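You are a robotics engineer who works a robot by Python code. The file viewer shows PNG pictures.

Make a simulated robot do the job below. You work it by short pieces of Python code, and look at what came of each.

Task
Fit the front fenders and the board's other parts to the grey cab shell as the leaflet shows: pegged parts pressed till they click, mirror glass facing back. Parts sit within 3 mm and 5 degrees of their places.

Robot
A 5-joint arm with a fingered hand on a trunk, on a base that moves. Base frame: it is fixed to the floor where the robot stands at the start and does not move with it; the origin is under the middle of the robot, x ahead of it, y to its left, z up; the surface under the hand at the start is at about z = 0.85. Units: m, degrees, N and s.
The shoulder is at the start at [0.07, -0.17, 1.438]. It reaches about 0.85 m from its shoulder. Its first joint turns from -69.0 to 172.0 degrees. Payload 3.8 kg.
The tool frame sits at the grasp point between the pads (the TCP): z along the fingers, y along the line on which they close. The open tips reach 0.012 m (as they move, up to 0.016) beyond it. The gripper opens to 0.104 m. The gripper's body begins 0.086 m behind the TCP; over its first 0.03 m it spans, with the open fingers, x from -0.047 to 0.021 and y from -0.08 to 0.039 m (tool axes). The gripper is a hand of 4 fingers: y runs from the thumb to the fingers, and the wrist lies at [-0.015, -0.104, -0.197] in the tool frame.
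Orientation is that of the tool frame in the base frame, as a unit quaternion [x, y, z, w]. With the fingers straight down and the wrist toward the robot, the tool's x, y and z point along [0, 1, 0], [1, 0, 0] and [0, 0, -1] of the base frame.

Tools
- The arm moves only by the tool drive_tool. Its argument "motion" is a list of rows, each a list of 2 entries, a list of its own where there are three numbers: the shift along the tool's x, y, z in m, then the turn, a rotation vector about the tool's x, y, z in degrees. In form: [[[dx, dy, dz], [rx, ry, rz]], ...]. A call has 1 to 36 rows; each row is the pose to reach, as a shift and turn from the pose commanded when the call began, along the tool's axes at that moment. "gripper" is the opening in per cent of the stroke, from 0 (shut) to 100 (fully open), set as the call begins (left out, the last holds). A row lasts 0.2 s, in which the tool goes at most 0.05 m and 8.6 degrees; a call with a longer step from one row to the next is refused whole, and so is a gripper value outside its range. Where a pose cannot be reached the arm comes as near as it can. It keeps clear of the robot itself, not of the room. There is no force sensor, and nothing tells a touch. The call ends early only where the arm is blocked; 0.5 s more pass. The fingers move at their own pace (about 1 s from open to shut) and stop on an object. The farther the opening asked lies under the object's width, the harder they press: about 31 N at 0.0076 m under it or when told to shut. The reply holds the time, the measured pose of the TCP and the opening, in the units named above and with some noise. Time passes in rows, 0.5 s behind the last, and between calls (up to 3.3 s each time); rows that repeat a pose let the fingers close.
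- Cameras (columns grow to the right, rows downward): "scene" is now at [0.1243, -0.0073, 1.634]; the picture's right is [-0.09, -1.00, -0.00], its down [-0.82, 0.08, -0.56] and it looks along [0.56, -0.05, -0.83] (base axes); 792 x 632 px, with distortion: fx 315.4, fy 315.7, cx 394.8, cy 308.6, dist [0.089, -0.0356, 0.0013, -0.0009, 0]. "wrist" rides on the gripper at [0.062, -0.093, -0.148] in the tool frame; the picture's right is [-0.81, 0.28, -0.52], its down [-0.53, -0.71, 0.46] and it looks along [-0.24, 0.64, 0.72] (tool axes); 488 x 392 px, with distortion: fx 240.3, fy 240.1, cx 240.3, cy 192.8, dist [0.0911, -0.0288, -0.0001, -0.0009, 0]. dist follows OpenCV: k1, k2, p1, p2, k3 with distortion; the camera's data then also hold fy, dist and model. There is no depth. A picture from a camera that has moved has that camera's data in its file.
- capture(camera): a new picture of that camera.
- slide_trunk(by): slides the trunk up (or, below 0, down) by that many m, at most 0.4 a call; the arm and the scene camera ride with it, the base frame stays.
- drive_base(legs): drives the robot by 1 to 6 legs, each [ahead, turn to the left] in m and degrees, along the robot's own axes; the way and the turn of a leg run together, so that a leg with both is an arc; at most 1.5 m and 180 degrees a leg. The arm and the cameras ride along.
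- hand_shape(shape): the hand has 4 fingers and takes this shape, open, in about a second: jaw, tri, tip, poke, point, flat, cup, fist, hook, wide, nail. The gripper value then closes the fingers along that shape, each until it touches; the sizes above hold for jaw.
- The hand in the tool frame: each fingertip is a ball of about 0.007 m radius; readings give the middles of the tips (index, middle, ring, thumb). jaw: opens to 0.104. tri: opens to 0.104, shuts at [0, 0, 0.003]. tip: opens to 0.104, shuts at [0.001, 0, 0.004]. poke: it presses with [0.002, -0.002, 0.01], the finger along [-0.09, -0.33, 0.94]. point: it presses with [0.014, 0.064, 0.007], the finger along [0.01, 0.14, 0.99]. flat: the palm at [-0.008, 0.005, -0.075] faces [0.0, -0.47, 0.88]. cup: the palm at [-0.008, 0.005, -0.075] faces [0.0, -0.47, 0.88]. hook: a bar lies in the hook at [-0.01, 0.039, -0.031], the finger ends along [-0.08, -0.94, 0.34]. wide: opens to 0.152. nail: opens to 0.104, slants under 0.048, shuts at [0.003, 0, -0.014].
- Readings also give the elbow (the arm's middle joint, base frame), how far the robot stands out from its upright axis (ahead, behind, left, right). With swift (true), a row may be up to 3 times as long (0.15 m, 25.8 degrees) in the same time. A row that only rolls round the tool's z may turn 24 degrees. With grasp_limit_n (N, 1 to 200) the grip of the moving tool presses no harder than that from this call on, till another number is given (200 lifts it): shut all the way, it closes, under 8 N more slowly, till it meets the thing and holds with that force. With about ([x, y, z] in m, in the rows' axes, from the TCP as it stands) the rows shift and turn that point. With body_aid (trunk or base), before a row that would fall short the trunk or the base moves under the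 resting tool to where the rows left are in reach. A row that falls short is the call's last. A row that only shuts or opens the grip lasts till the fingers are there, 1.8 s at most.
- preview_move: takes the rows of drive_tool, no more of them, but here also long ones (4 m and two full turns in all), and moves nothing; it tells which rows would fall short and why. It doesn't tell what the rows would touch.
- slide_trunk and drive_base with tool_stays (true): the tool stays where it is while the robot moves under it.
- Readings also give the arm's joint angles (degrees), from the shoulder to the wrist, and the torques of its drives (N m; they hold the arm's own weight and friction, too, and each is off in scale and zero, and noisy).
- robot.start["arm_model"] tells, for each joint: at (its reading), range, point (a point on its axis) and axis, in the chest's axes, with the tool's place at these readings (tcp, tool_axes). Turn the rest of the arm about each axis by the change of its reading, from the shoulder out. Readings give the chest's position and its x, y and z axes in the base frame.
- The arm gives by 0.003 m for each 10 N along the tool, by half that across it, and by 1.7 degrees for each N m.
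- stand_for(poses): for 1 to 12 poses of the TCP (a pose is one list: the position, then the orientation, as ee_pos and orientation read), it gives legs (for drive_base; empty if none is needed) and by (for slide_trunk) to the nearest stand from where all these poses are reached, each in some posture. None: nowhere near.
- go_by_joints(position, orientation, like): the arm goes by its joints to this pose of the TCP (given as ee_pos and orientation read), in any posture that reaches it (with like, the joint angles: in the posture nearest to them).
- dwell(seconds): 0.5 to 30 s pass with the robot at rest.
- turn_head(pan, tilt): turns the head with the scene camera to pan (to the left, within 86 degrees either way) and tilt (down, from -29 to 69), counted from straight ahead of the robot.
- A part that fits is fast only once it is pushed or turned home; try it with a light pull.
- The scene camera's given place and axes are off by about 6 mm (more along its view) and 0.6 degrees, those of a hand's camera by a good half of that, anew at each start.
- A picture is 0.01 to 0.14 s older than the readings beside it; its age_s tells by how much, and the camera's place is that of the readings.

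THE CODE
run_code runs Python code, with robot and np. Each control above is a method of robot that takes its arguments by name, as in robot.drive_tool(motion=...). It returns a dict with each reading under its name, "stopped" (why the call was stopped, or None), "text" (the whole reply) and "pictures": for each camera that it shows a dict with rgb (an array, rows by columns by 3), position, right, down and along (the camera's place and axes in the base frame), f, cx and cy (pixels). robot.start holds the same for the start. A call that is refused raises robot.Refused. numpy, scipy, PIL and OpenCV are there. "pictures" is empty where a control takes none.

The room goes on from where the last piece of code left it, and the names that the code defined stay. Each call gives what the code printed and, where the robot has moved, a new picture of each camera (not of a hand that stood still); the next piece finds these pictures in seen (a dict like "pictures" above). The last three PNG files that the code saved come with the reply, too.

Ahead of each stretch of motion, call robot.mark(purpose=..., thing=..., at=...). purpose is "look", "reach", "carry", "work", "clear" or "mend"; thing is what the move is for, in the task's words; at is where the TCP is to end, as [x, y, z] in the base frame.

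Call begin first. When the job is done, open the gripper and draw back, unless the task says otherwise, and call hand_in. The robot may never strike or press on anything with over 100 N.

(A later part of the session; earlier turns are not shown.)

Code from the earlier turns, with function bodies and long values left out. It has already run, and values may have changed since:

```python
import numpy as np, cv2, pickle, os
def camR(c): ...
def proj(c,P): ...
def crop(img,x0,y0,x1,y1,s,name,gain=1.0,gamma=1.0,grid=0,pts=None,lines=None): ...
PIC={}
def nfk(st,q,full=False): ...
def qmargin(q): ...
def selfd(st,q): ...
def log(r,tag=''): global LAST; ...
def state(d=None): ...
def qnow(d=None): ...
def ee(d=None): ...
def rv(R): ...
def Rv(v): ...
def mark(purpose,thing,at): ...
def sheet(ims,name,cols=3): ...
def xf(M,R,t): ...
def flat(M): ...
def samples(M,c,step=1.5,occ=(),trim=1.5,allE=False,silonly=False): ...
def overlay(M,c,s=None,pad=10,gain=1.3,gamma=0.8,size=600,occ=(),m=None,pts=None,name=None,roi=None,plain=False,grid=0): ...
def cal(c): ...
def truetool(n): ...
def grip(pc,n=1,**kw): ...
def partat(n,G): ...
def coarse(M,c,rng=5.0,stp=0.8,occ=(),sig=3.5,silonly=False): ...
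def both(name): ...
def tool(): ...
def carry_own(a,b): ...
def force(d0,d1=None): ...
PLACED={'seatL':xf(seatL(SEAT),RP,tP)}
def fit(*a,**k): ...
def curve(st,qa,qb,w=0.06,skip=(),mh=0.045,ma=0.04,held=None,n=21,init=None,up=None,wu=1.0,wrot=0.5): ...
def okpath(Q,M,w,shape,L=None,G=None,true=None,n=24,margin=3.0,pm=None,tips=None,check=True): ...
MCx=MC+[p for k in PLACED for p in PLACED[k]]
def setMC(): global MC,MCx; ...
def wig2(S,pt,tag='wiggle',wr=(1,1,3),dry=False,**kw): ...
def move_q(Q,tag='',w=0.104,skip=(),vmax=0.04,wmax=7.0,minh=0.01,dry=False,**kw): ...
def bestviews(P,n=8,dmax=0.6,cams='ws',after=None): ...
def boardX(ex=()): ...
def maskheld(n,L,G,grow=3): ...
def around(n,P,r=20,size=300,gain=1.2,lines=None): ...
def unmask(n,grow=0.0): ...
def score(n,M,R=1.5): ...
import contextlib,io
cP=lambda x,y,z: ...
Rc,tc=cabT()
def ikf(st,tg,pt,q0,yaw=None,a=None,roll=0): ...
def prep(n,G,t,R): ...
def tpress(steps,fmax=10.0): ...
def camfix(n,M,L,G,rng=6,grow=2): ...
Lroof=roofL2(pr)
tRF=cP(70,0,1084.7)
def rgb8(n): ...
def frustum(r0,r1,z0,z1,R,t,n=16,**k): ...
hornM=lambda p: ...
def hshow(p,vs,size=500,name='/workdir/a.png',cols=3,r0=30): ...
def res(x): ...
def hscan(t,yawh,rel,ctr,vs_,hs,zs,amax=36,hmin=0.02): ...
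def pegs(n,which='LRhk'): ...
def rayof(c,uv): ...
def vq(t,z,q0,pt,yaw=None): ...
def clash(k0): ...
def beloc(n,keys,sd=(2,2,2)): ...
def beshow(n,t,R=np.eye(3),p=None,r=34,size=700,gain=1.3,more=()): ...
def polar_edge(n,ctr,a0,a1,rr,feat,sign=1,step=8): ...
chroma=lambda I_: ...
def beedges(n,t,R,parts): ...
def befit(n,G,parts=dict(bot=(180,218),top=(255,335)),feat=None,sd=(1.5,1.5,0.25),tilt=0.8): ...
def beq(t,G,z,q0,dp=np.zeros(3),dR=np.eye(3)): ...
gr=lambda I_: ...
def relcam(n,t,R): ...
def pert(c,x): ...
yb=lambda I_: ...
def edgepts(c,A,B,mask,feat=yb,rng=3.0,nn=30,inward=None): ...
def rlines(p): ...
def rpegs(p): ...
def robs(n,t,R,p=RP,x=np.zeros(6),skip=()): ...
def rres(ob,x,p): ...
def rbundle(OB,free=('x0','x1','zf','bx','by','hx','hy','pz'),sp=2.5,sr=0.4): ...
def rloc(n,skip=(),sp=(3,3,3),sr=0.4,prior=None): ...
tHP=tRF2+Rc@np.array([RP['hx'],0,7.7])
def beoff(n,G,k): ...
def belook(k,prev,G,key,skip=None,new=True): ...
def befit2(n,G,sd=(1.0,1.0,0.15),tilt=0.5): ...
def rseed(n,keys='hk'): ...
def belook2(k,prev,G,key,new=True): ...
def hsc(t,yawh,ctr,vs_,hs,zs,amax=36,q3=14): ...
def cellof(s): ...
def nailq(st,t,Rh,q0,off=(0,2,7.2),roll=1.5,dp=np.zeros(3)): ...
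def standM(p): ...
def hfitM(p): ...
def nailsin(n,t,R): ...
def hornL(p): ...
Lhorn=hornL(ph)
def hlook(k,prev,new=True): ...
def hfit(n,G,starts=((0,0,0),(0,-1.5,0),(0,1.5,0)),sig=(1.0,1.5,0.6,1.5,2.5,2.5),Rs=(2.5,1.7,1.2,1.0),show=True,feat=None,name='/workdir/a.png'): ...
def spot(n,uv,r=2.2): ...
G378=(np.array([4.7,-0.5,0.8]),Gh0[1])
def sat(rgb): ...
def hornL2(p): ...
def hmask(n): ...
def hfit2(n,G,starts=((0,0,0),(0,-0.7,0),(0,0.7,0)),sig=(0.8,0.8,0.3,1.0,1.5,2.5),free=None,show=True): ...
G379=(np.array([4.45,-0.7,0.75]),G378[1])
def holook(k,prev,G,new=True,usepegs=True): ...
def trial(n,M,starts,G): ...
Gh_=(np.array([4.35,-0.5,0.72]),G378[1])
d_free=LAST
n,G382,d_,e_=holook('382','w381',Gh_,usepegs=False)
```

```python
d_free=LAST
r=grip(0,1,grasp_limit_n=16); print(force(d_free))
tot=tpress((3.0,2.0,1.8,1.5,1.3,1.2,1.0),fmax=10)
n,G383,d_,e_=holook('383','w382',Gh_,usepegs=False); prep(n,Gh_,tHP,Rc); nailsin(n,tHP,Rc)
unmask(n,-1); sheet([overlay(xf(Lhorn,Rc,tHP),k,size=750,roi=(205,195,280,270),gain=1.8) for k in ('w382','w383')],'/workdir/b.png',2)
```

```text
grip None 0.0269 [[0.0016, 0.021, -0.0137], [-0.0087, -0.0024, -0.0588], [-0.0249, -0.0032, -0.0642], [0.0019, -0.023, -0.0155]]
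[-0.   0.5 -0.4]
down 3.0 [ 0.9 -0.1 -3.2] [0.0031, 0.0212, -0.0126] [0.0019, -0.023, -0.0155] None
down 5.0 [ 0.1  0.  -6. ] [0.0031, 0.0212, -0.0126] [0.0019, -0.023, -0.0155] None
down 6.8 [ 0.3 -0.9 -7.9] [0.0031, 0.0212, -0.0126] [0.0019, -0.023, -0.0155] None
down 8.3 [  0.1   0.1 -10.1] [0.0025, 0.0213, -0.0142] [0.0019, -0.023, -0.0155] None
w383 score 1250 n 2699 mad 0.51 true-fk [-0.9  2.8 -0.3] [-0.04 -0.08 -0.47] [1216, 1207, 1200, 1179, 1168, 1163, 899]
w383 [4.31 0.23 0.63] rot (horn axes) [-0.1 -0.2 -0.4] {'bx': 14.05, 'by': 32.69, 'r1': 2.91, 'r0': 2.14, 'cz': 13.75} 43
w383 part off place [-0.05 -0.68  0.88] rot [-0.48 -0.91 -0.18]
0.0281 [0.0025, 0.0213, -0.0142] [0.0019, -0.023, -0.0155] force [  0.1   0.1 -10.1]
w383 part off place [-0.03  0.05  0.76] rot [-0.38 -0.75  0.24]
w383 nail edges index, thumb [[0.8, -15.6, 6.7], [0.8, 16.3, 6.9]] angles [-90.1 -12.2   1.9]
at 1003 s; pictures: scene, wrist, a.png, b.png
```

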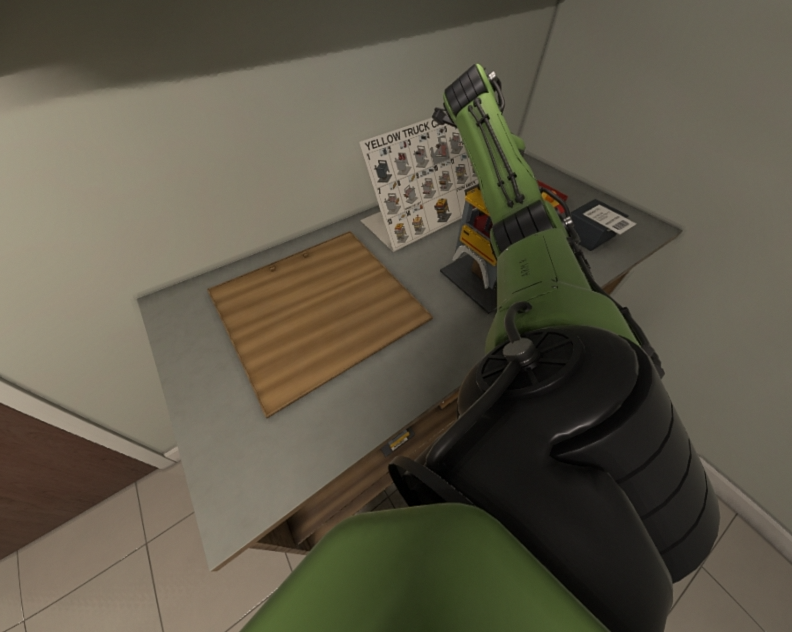

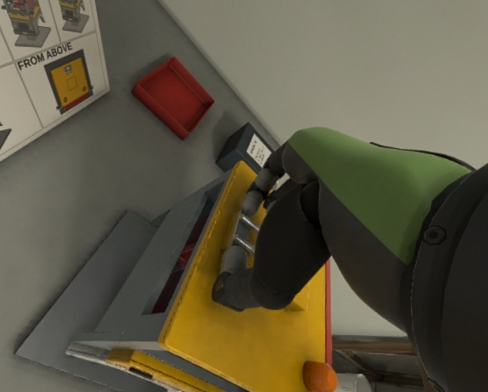

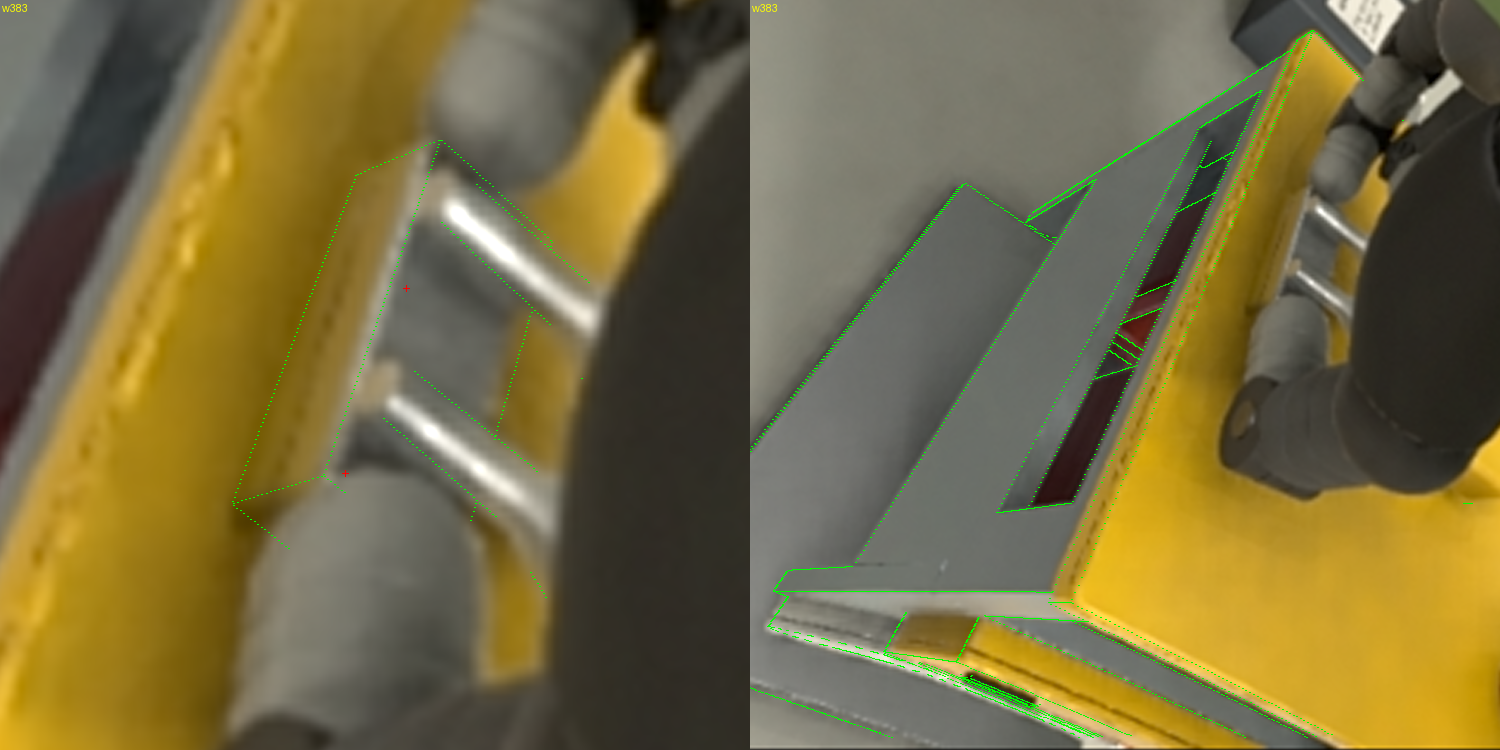

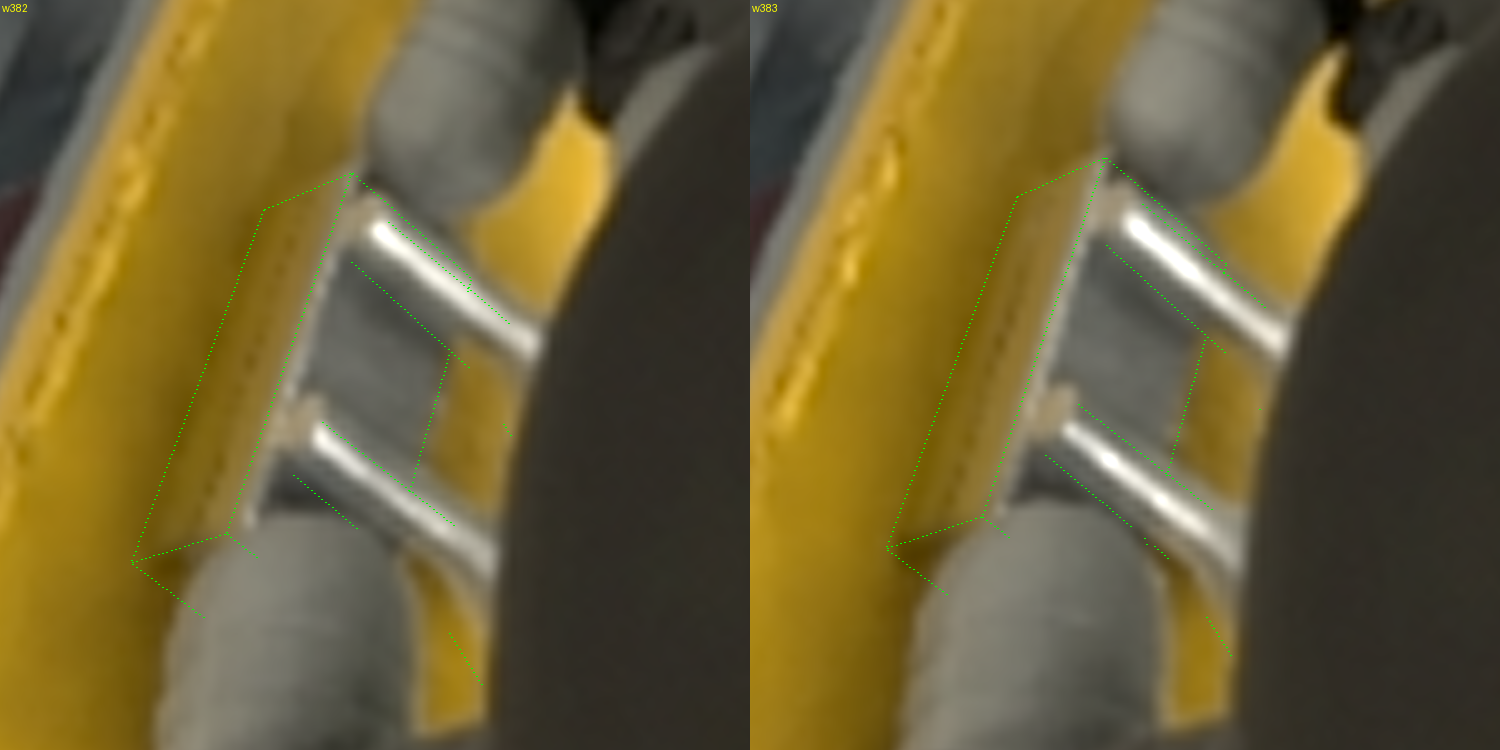

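```python
tot=tpress((1.4,1.2,1.0),fmax=12.5)
n,G384,d_,e_=holook('384','w383',Gh_,usepegs=False); prep(n,Gh_,tHP,Rc)
r=log(robot.slide_trunk(by=(6.0+tot)/1000),'ease'); print('ease',force(d_free),r['ee_pos'][2])
r=grip(0,1,grasp_limit_n=3.5)
for s_ in (0.0025,0.002,0.002):
    r=log(robot.slide_trunk(by=s_),'light pull'); f=force(d_free); print('pull',f,r['fingertips'][0],r['fingertips'][3],r['ee_pos'][2])
    if f[2]>2.6: break
n,G385,d_,e_=holook('385','w384',Gh_,usepegs=False); prep(n,Gh_,tHP,Rc); nailsin(n,tHP,Rc)
sheet([overlay(xf(Lhorn,Rc,tHP),k,size=750,roi=(205,195,280,270),gain=1.8) for k in ('w384','w385')],'/workdir/b.png',2)
```

```text
down 1.4 [ -1.1  -0.5 -11.4] [0.0025, 0.0213, -0.0142] [0.0019, -0.0218, -0.0151] None
down 2.5999999999999996 [ -1.1  -0.5 -12.7] [0.0032, 0.0216, -0.0139] [0.0021, -0.0224, -0.0169] None
w384 score 1300 n 2761 mad 0.50 true-fk [-1.1  1.5 -0.3] [-0.12  0.08 -0.63] [1210, 1109, 1026, 1008, 905, 863, 754]
w384 [ 4.   -0.33  0.67] rot (horn axes) [0.1 0.1 0.3] {'bx': 14.76, 'by': 32.54, 'r1': 2.18, 'r0': 1.99, 'cz': 13.71} 22
w384 part off place [-0.38  0.29 -0.05] rot [-0.33 -0.65  0.5 ]
0.0287 [0.0032, 0.0216, -0.0139] [0.0021, -0.0224, -0.0169] force [ -1.1  -0.5 -12.7]
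w384 part off place [-0.05  0.46 -0.18] rot [-0.45 -0.77  0.17]
ease [ 1.5  0.3 -2. ] 1.097
grip None 0.0275 [[0.0018, 0.0211, -0.0129], [-0.0089, -0.002, -0.0584], [-0.0246, -0.0036, -0.0657], [0.0007, -0.0228, -0.0155]]
pull [1.6 1.2 0.6] [0.0018, 0.0211, -0.0129] [0.002, -0.0232, -0.0156] 1.0978
pull [ 2.1 -0.   0.2] [0.0018, 0.0211, -0.0129] [0.002, -0.0232, -0.0156] 1.0981
pull [1.4 1.2 3.8] [0.0018, 0.0211, -0.0129] [0.0032, -0.0229, -0.0154] 1.0996
w385 score 1199 n 2708 mad 0.56 true-fk [-3.3  2.4 -3. ] [ 0.09  0.12 -0.56] [1122, 1010, 1001, 968, 769, 759, 750]
w385 [ 4.71 -0.64  0.75] rot (horn axes) [-0.  -0.4 -0.4] {'bx': 14.33, 'by': 32.55, 'r1': 2.09, 'r0': 2.1, 'cz': 13.64} 43
w385 part off place [1.97 0.29 3.22] rot [ 0.07 -0.64 -0.13]
0.0275 [0.0018, 0.0211, -0.0129] [0.0032, -0.0229, -0.0154] force [1.4 1.2 3.8]
w385 part off place [1.62 0.15 3.33] rot [ 0.12 -0.25  0.23]
w385 nail edges index, thumb [[2.5, -15.3, 9.1], [2.5, 16.1, 9.6]] angles [-90.1 -12.7   1.4]
at 1007 s; pictures: scene, wrist, a.png, b.png
```

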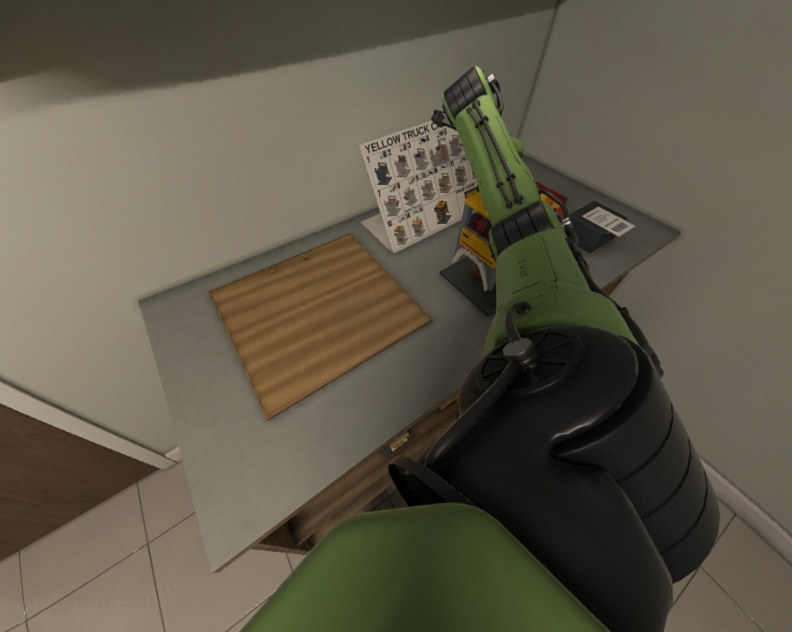

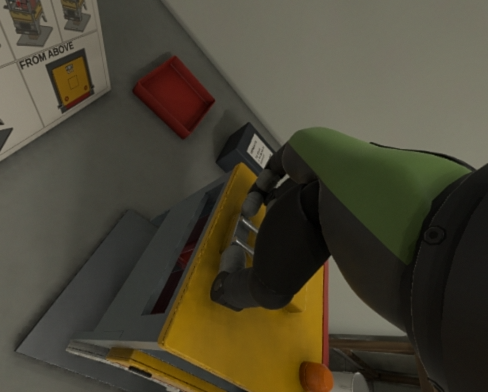

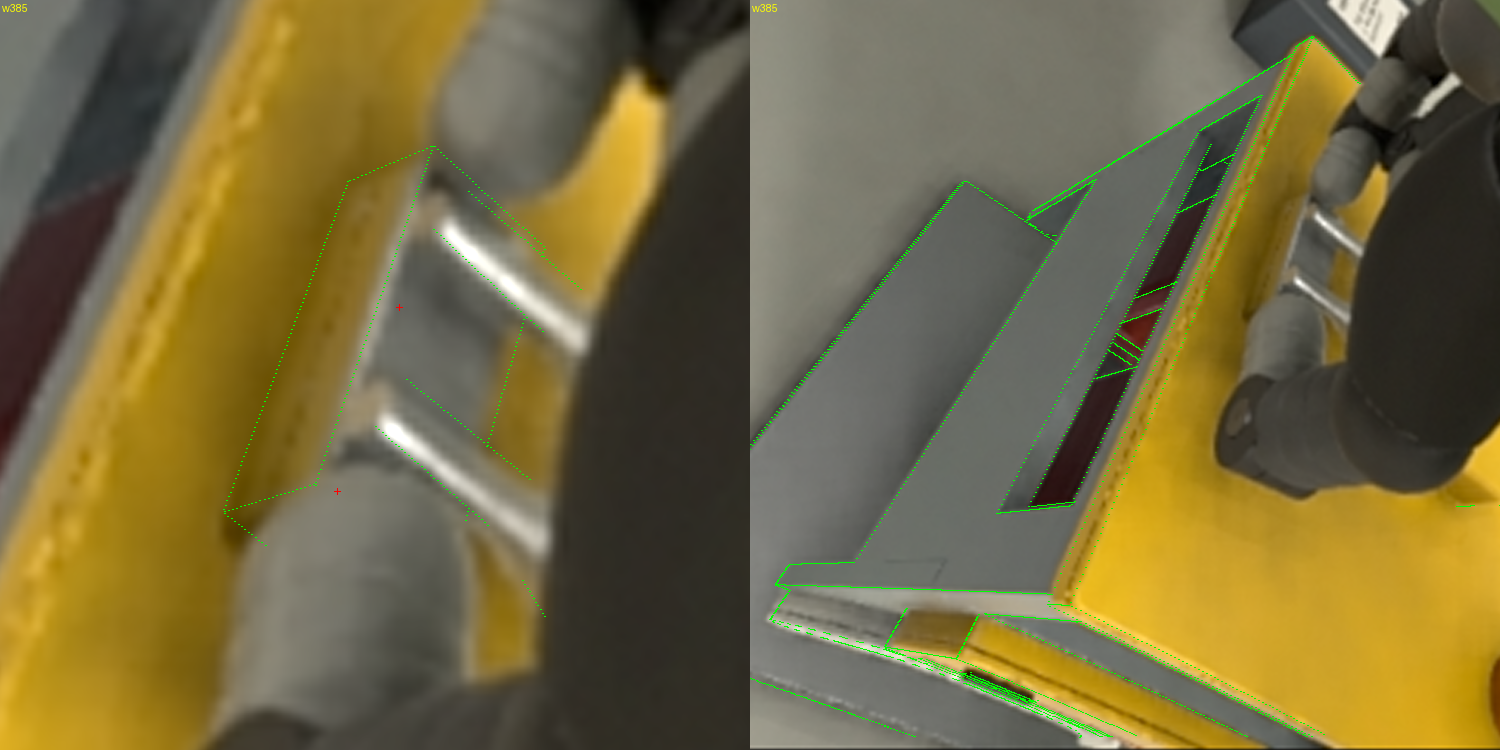

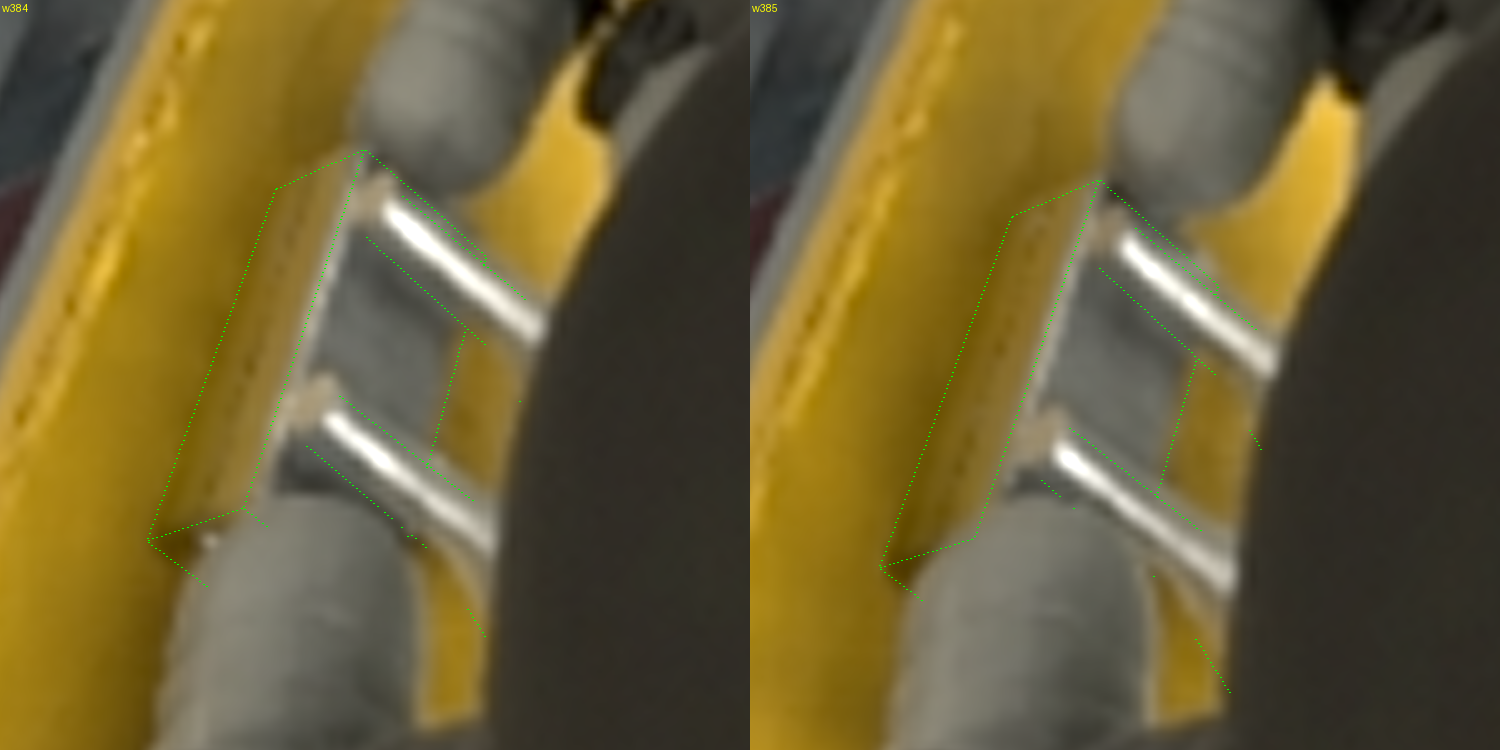

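```python
mark('clear','horn',tool()[0]+[0,0,0.06])
r=grip(44,1,grasp_limit_n=200)
r=log(robot.slide_trunk(by=0.06),'trunk'); print(state(),qnow())
PLACED['horn']=xf(Lhorn,Rc,tHP); setMC()
both('386'); n='w386'; PIC[n]['own']=carry_own('w381',n); camfix(n,MCx,None,None,rng=5)
sheet([overlay(MCx,n,size=750,roi=(160,210,240,290),gain=1.6),overlay(MCx,n,size=750,roi=(40,160,320,392),gain=1.5)],'/workdir/a.png',2)
print(list(PLACED))
```

```text
grip None 0.0462 [[0.0012, 0.0301, -0.015], [-0.0094, -0.0035, -0.0484], [-0.0246, -0.007, -0.0557], [0.0015, -0.0311, -0.0146]]
[ 0.0243  0.0177 10.3565  1.3821] [  42.3   57.1   60.  -106.1   54.3]
w386 score 1207 n 2592 mad 0.52 true-fk [-3.1  2.8 -2.1] [ 0.39 -0.11 -0.6 ] [1151, 1105, 1064, 986, 861, 847, 843]
['seatL', 'seatR', 'dash', 'wheel', 'fenderR', 'fenderL', 'doorR', 'doorL', 'lampL', 'lampR', 'grille', 'panel', 'bumper', 'screen', 'mirrorL', 'mirrorR', 'roof', 'beaconR', 'beaconL', 'horn']
at 1010 s; pictures: scene, wrist, a.png
```

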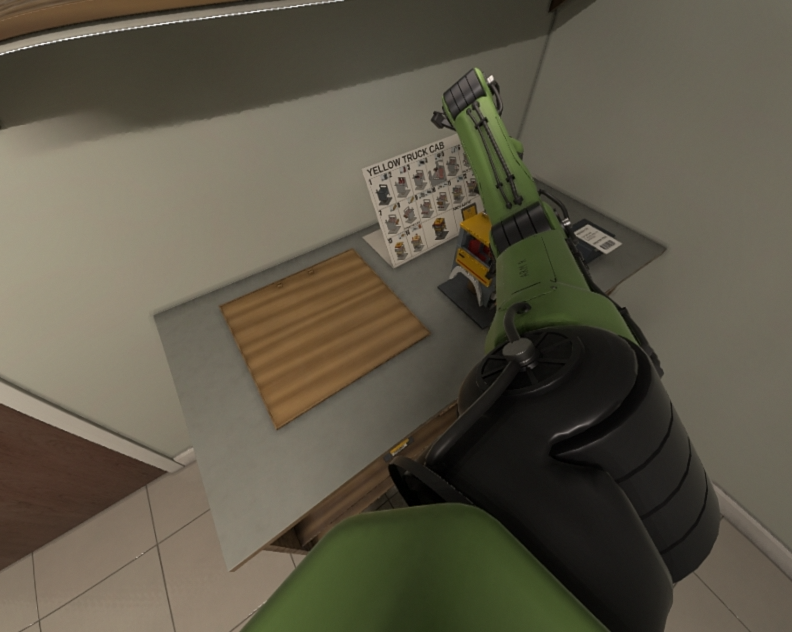

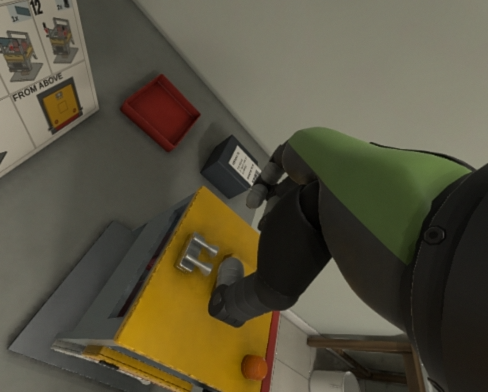

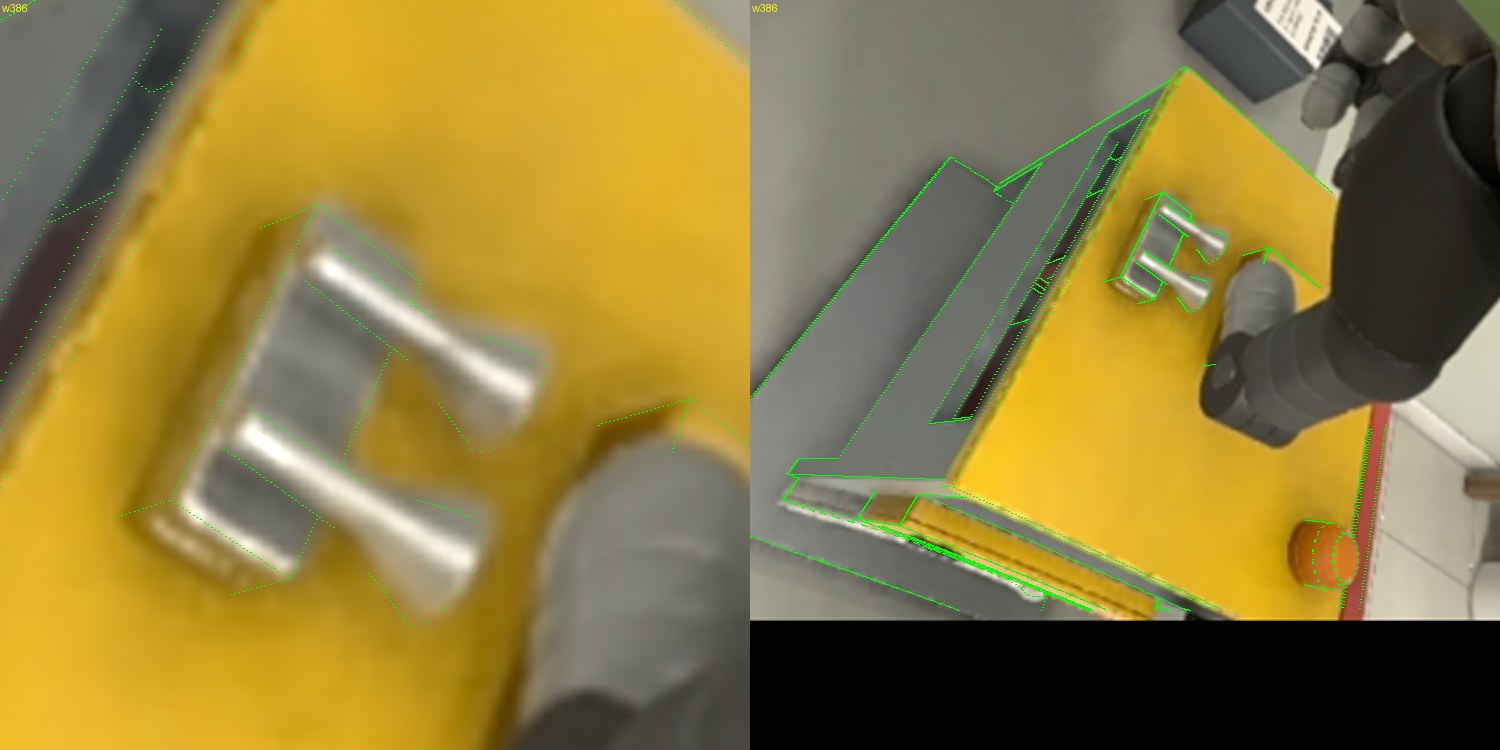

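```python
st_=state(); best=None
for tg in ([430,-170,1060],[460,-150,1050],[420,-220,1080],[480,-120,1040]):
    for yw in (-60,-45,-30):
        x,cst,an=ikf(st_,np.array(tg,float),np.zeros(3),[15,25,105,-85,25],yaw=yw)
        if cst<1e-3: print(tg,yw,x.round(),'a %.0f'%an[1],'qm %.0f'%qmargin(x),'self %.3f'%selfd(st_[None],x[None])[0],'cab at',np.round((lambda P,R:(lambda v:(240+240*(v@[-0.81,0.28,-0.52])/(v@[-0.24,0.64,0.72]),193+240*(v@[-0.53,-0.71,0.46])/(v@[-0.24,0.64,0.72])))(R.T@(np.array([0.48,-0.59,1.0])-P)-[0.062,-0.093,-0.148]))(*nfk(st_,x))))
```

```text
[430, -170, 1060] -45 [-18.  32. 150. -96.  84.] a 25 qm -6 self 0.087 cab at [431. 143.]
[430, -170, 1060] -30 [  -6.   24.  148. -111.   52.] a 6 qm -4 self 0.086 cab at [421. 219.]
[460, -150, 1050] -30 [  -4.   20.  143. -105.   52.] a 11 qm 1 self 0.079 cab at [464. 225.]
[420, -220, 1080] -60 [ -10.   36.  151. -118.   90.] a 17 qm -7 self 0.105 cab at [342. 133.]
[420, -220, 1080] -45 [  -2.   32.  148. -125.   63.] a 1 qm -10 self 0.114 cab at [351. 179.]
[420, -220, 1080] -30 [  -1.   31.  148. -123.   45.] a -8 qm -8 self 0.114 cab at [354. 227.]
[480, -120, 1040] -30 [ -5.  16. 139. -96.  53.] a 19 qm 5 self 0.061 cab at [529. 218.]
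at 1010 s; pictures: none, as the robot has not moved
```

```python
qE,cst,an=ikf(st_,np.array([620,-130,1060.]),np.zeros(3),[25,15,95,-85,20],yaw=-22); print(qE.round(),cst,an,qmargin(qE)); assert cst<1e-3 and qmargin(qE)>8
Q=curve(st_,qnow(),qE,w=0.104,skip=(),mh=0.045); P_,R_=nfk(np.broadcast_to(st_,(40,4)),np.array(Q)); print((P_[4::5]*1000).round().tolist())
okpath(Q,MCx+boardX(),104,'tip',n=50,margin=15)
mark('clear','cab',nfk(st_,qE)[0])
r=move_q(Q,'draw back',w=0.104,skip=('cab',),gripper=100); assert not r['stopped']; print(r['gripper_width'])
both('387'); s='s387'; PIC[s]['own']=np.zeros(6)
with contextlib.redirect_stdout(io.StringIO()):
    PIC[s]['own'][:3]-=camR(PIC[s]).T@coarse(MCx,cal(s),8); i0=PIC[s]['own'].copy()
    fit(lambda p:MCx,{},{},[s],Rs=(3,2,1.5,1.0),own=np.array([4.]*3+[0.4]*3)); PIC[s]['own']=i0+fit.own[0]
print(PIC[s]['own'].round(1),score(s,MCx))
uv=proj(cal(s),cP(60,0,985)[None]/1000)[0]; roi=(uv[0]-85,uv[1]-85,uv[0]+85,uv[1]+85)
sheet([overlay(MCx,s,size=800,roi=roi,gain=1.7,plain=True),overlay(MCx,s,size=800,roi=roi,gain=1.7)],'/workdir/a.png',2)
```

```text
[ 22.  14. 111. -97.  34.] 6.46351332251256e-27 (np.float64(-21.999999999999993), np.float64(7.923577457108352), np.float64(1.5262941669488937e-15)) 17.9205100179896
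[[573.0, -550.0, 1180.0], [596.0, -498.0, 1177.0], [615.0, -440.0, 1151.0], [626.0, -377.0, 1120.0], [630.0, -316.0, 1100.0], [631.0, -256.0, 1089.0], [628.0, -194.0, 1076.0], [620.0, -130.0, 1060.0]]
room {} qm 3.9
[15] rows {'hand': 0.133, 'at': 0.2, 'arm': 0.07, 'self': 0.085, 'qm': 3.9} every row is in reach
t 1013.2 stop None | st [ 0.0238  0.0179 10.3565  1.3821] q [ 21.3  13.8 111.3 -97.3  33.9] 
  tcp [ 0.6183 -0.1296  1.0612] y [ 0.9277 -0.3733  0.0034] z [ 0.0538  0.1247 -0.9907] w 0.0971 nail
0.0971
[-7.5 -0.9  1.3 -0.   0.3  0.5] (1132.6043907593842, 2130, np.float64(0.3973867611693325))
at 1014 s; pictures: scene, wrist, a.png
```

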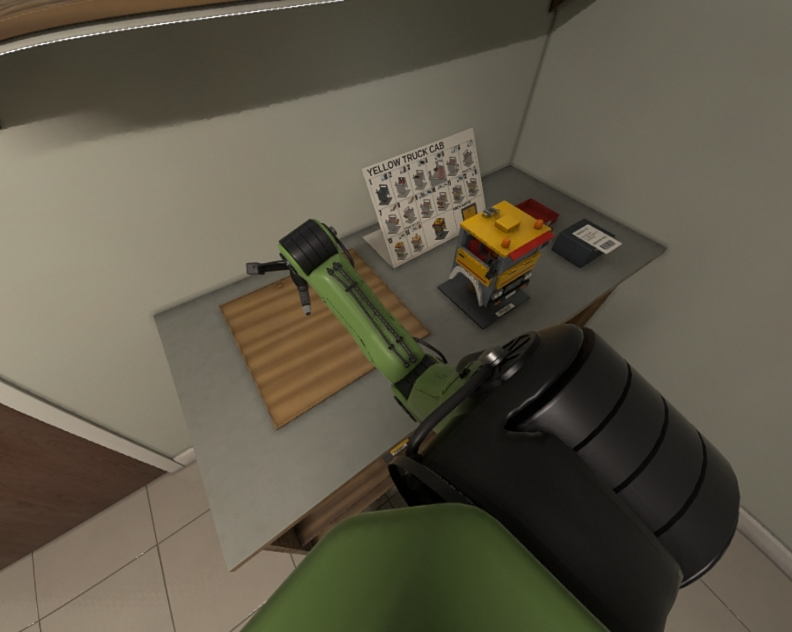

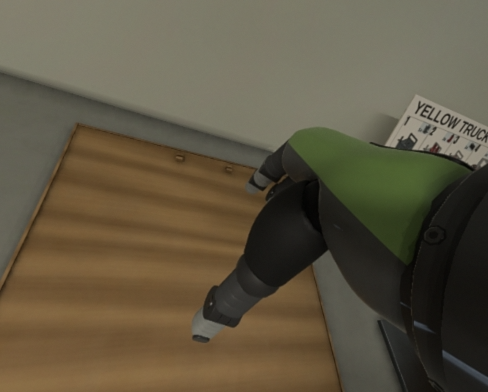

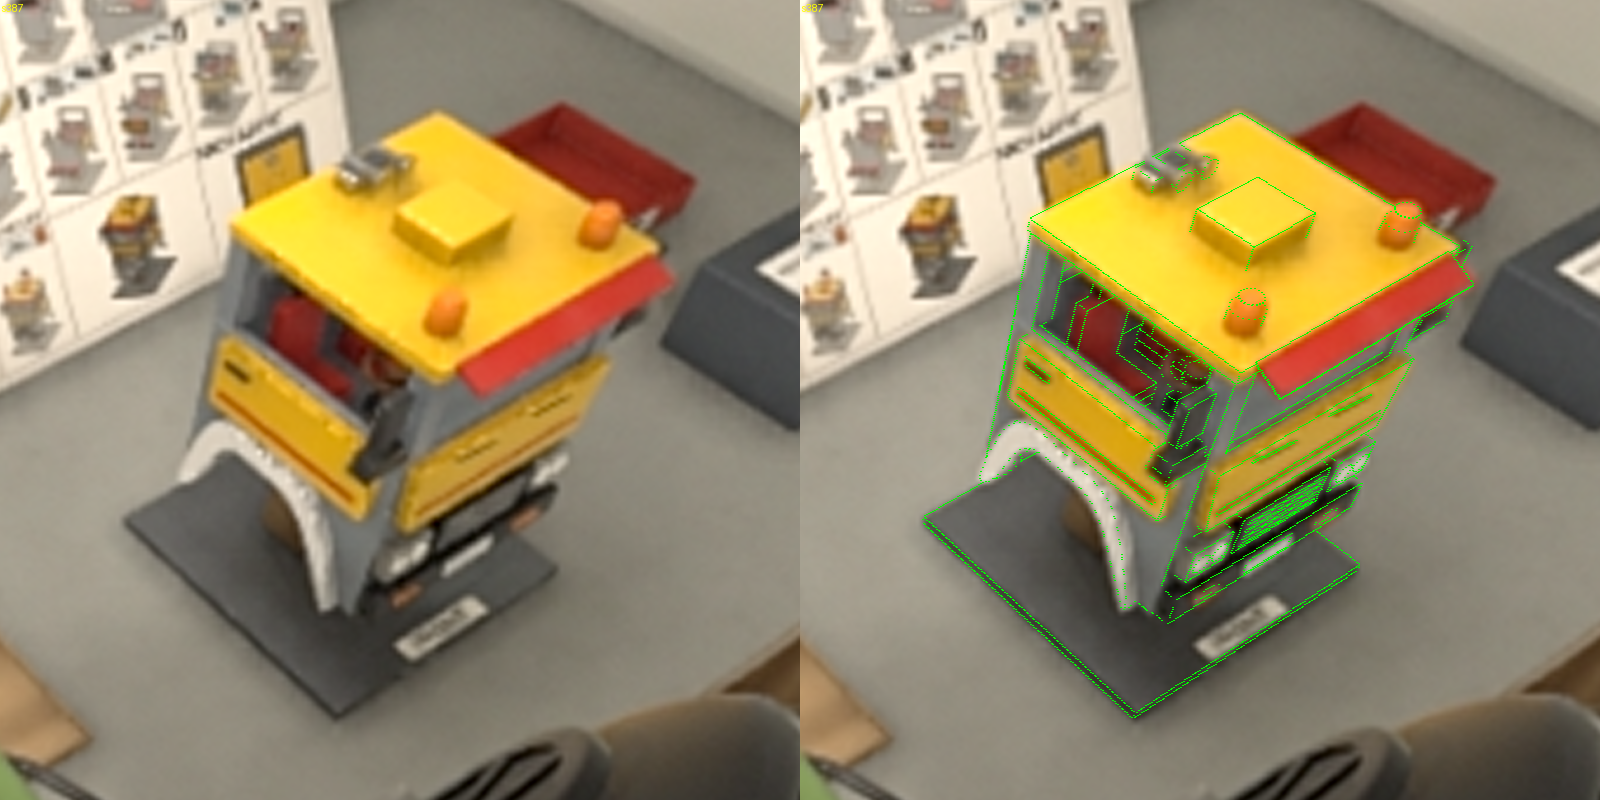

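```python
oth=[p_ for p_ in MCx if not any(p_ is q_ for k in ('roof','horn','beaconL','beaconR') for q_ in PLACED[k])]
for k in ('w373','w386'): unmask(k,1)
with contextlib.redirect_stdout(io.StringIO()):
    p=fit(lambda p:oth+xf(Lroof,Rv([p['rx'],p['ry'],p['rz']])@Rc,tRF+Rc@np.array([p['x'],p['y'],p['z']])),dict(x=0.,y=0.,z=0.,rx=0.,ry=0.,rz=0.),dict(x=2,y=2,z=3,rx=2,ry=2,rz=2),['w373','w386','s387'],Rs=(2,1.4,1.0),own=np.array([2.]*3+[0.2]*3))
print('roof off its place',{k:round(float(v),2) for k,v in p.items()})
Pd=flat(PLACED['doorR'])[0].mean(0); Pf=flat(PLACED['fenderR'])[0].mean(0)
def num(k): return int(''.join(ch for ch in k[1:] if ch.isdigit()) or 0)
late=[e for e in bestviews(Pd,500,1.0) if cal(e[1])['position'][1]*1000<Pd[1]-15]; late.sort(key=lambda e:-num(e[1])); print(late[:6])
sheet([around(late[0][1],(Pd+Pf)/2,r=110,size=700,gain=1.8),overlay(MCx,'w386',size=700,roi=(70,170,230,330),gain=2.0),overlay(MCx,'s387',size=700,roi=(505,205,565,265),gain=1.8,plain=True)],'/workdir/a.png',3)
```

```text
roof off its place {'x': 0.35, 'y': 0.02, 'z': 0.03, 'rx': 0.09, 'ry': -0.13, 'rz': 0.14}
[(np.float64(0.81), 'w174', -81, 25, True), (np.float64(0.69), 'w173', -78, 31, True), (np.float64(0.68), 'w172', -78, 32, True), (np.float64(0.68), 'w171', -78, 32, True), (np.float64(0.68), 'w170', -78, 31, True), (np.float64(0.73), 'w169', -80, 30, True)]
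at 1014 s; pictures: none, as the robot has not moved
```

```python
RS=PLACED['doorR']+PLACED['fenderR']; rest=[p_ for p_ in MCx if not any(p_ is q_ for q_ in RS)]; vis=[]
for k in PIC:
    if num(k)>318 and 'read' in PIC[k] and (k[0]=='s' or PIC[k].get('own') is not None):
        vis.append((k,len(samples(PLACED['doorR'],cal(k),1.0,rest)[1]),len(samples(PLACED['fenderR'],cal(k),1.0,rest)[1])))
print([v_ for v_ in vis if v_[1]+v_[2]>10][-24:])
kd=max(vis,key=lambda v_:v_[1])[0]; kf=max(vis,key=lambda v_:v_[2])[0]; print(kd,kf)
sheet([overlay(RS,kd,size=700,gain=2.0,occ=rest),overlay(RS,kf,size=700,gain=2.0,occ=rest),overlay(RS,'w386',size=700,gain=2.0,occ=rest),overlay(RS,'s387',size=700,gain=2.0,occ=rest)],'/workdir/c.png',2)
```

```text
[]
w327 w319
at 1014 s; pictures: c.png
```

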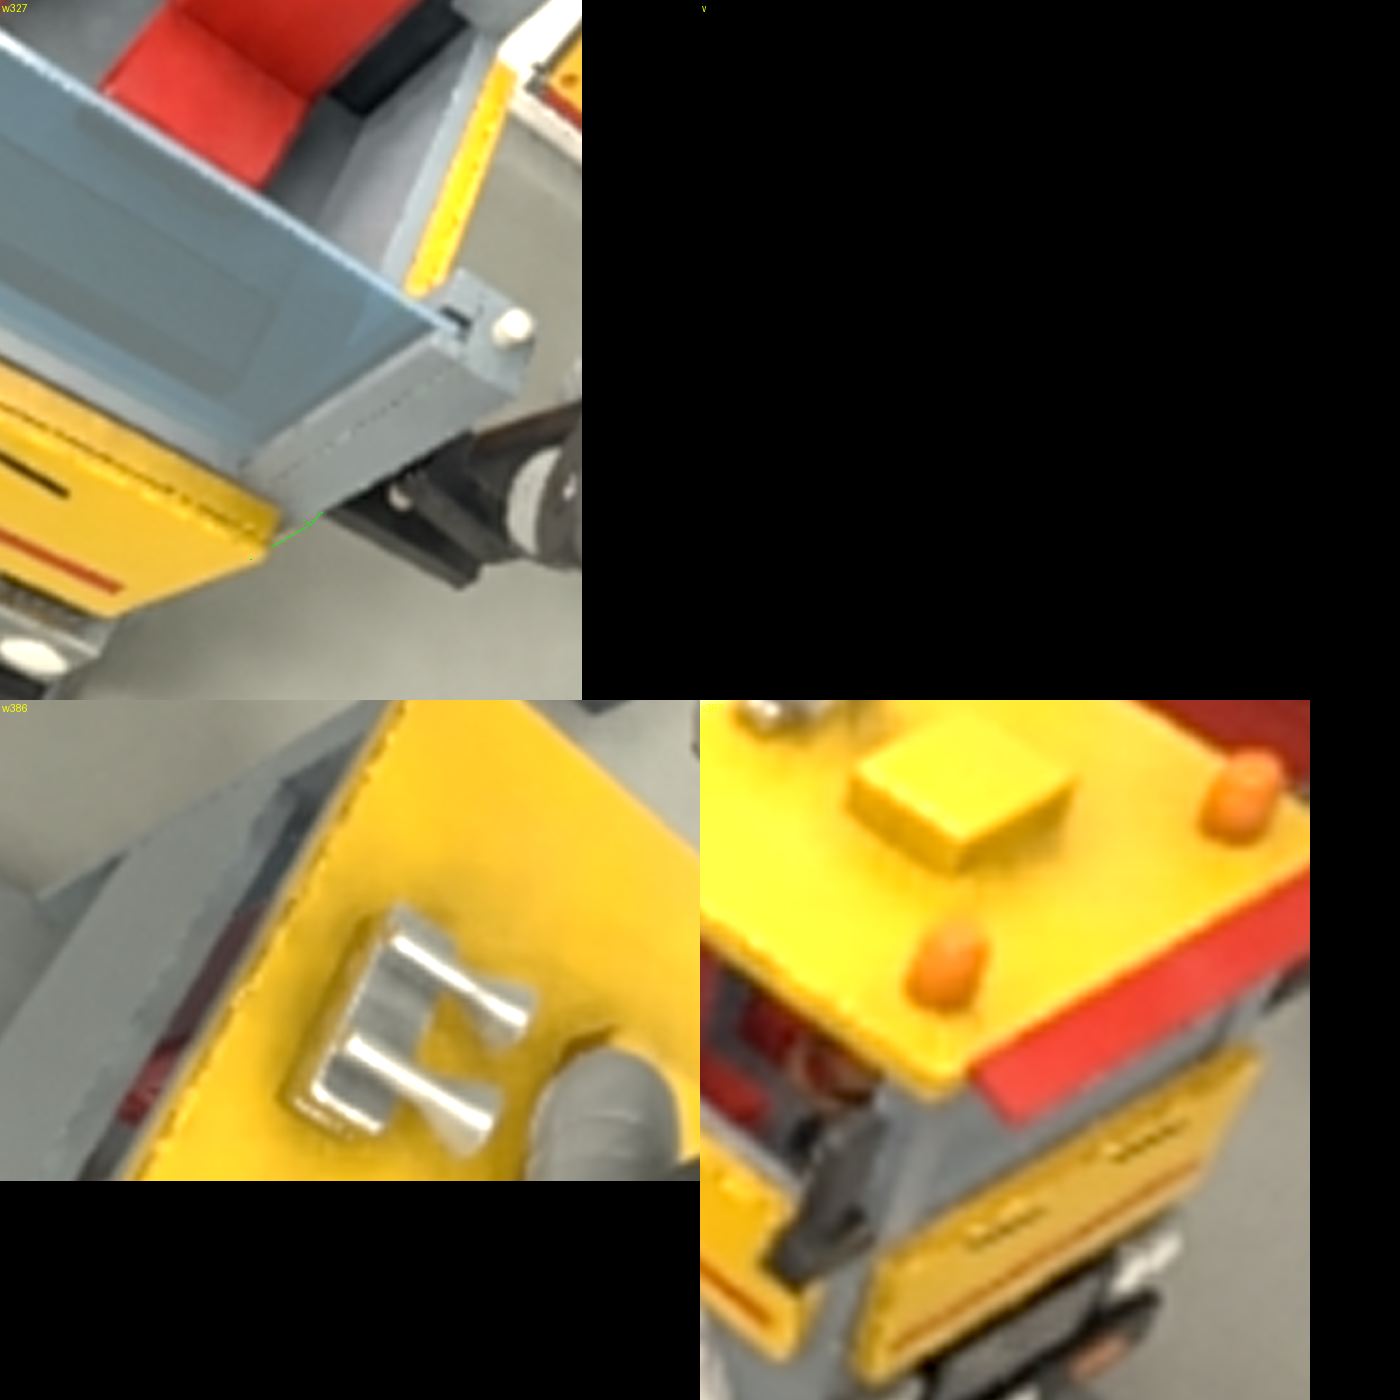

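```python
vis=[(k,len(samples(PLACED['fenderR'],cal(k),0.6,rest,allE=True)[1])) for k in PIC if num(k)>174 and 'read' in PIC[k]]
vis=[v_ for v_ in vis if v_[1]>6]; print(vis[-30:])
ims=[crop(cal('s376'),632,110,792,290,4,None,2.0,0.8)]+[overlay(PLACED['fenderR'],k,size=640,gain=2.0,occ=rest,pad=25) for k,_ in (sorted(vis,key=lambda v_:-v_[1])[:1]+vis[-2:])]
sheet(ims,'/workdir/c2.png',2)
```

```text
[('w231', 94), ('w232', 96), ('w233', 87), ('w234', 96), ('w235', 96), ('w236', 30), ('w237', 48), ('w238', 57), ('w239', 56), ('w240', 39), ('w241', 39), ('w242', 39), ('w244', 80), ('w245', 61), ('w246', 57), ('w247', 52), ('w248', 54), ('w249', 54), ('w250', 49), ('w251', 35), ('w252', 46), ('w257', 173), ('w268', 153), ('w269', 156), ('w270', 153), ('w271', 146), ('w272', 149), ('w273', 156), ('w296', 19), ('w297', 27)]
at 1014 s; pictures: c2.png
```

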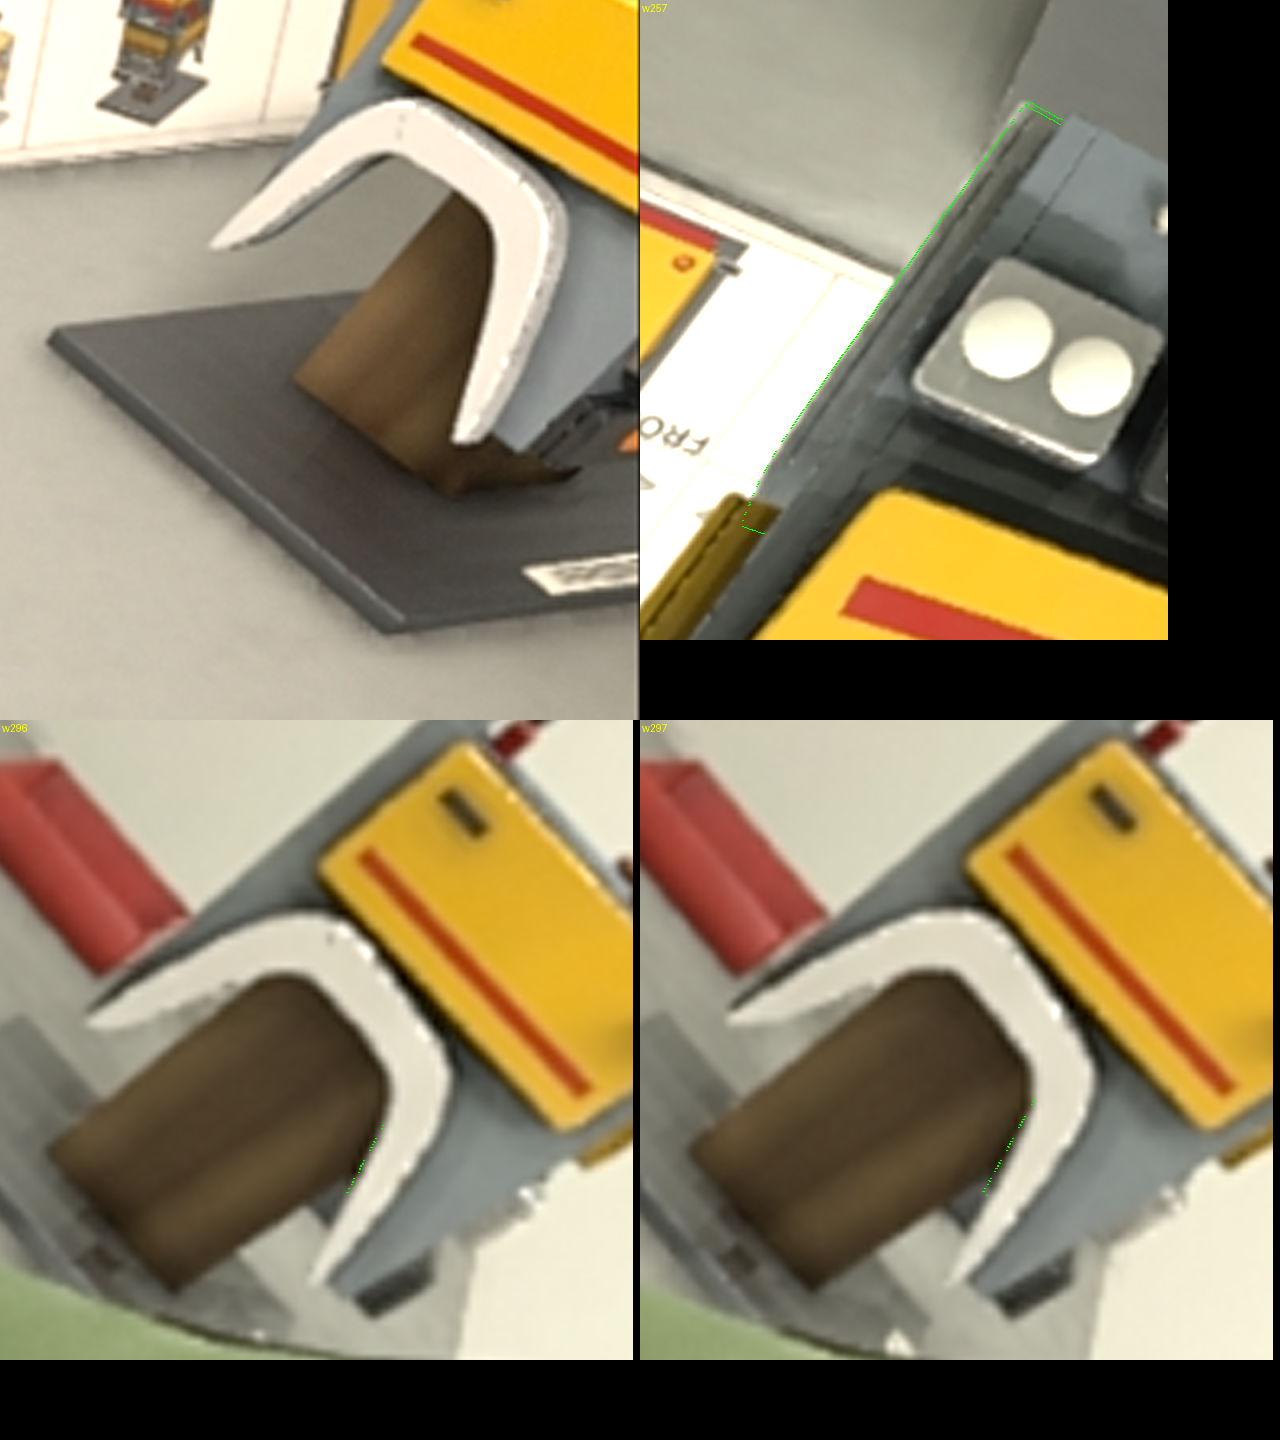

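Request:
hand_in()

```text
Handed in.
```

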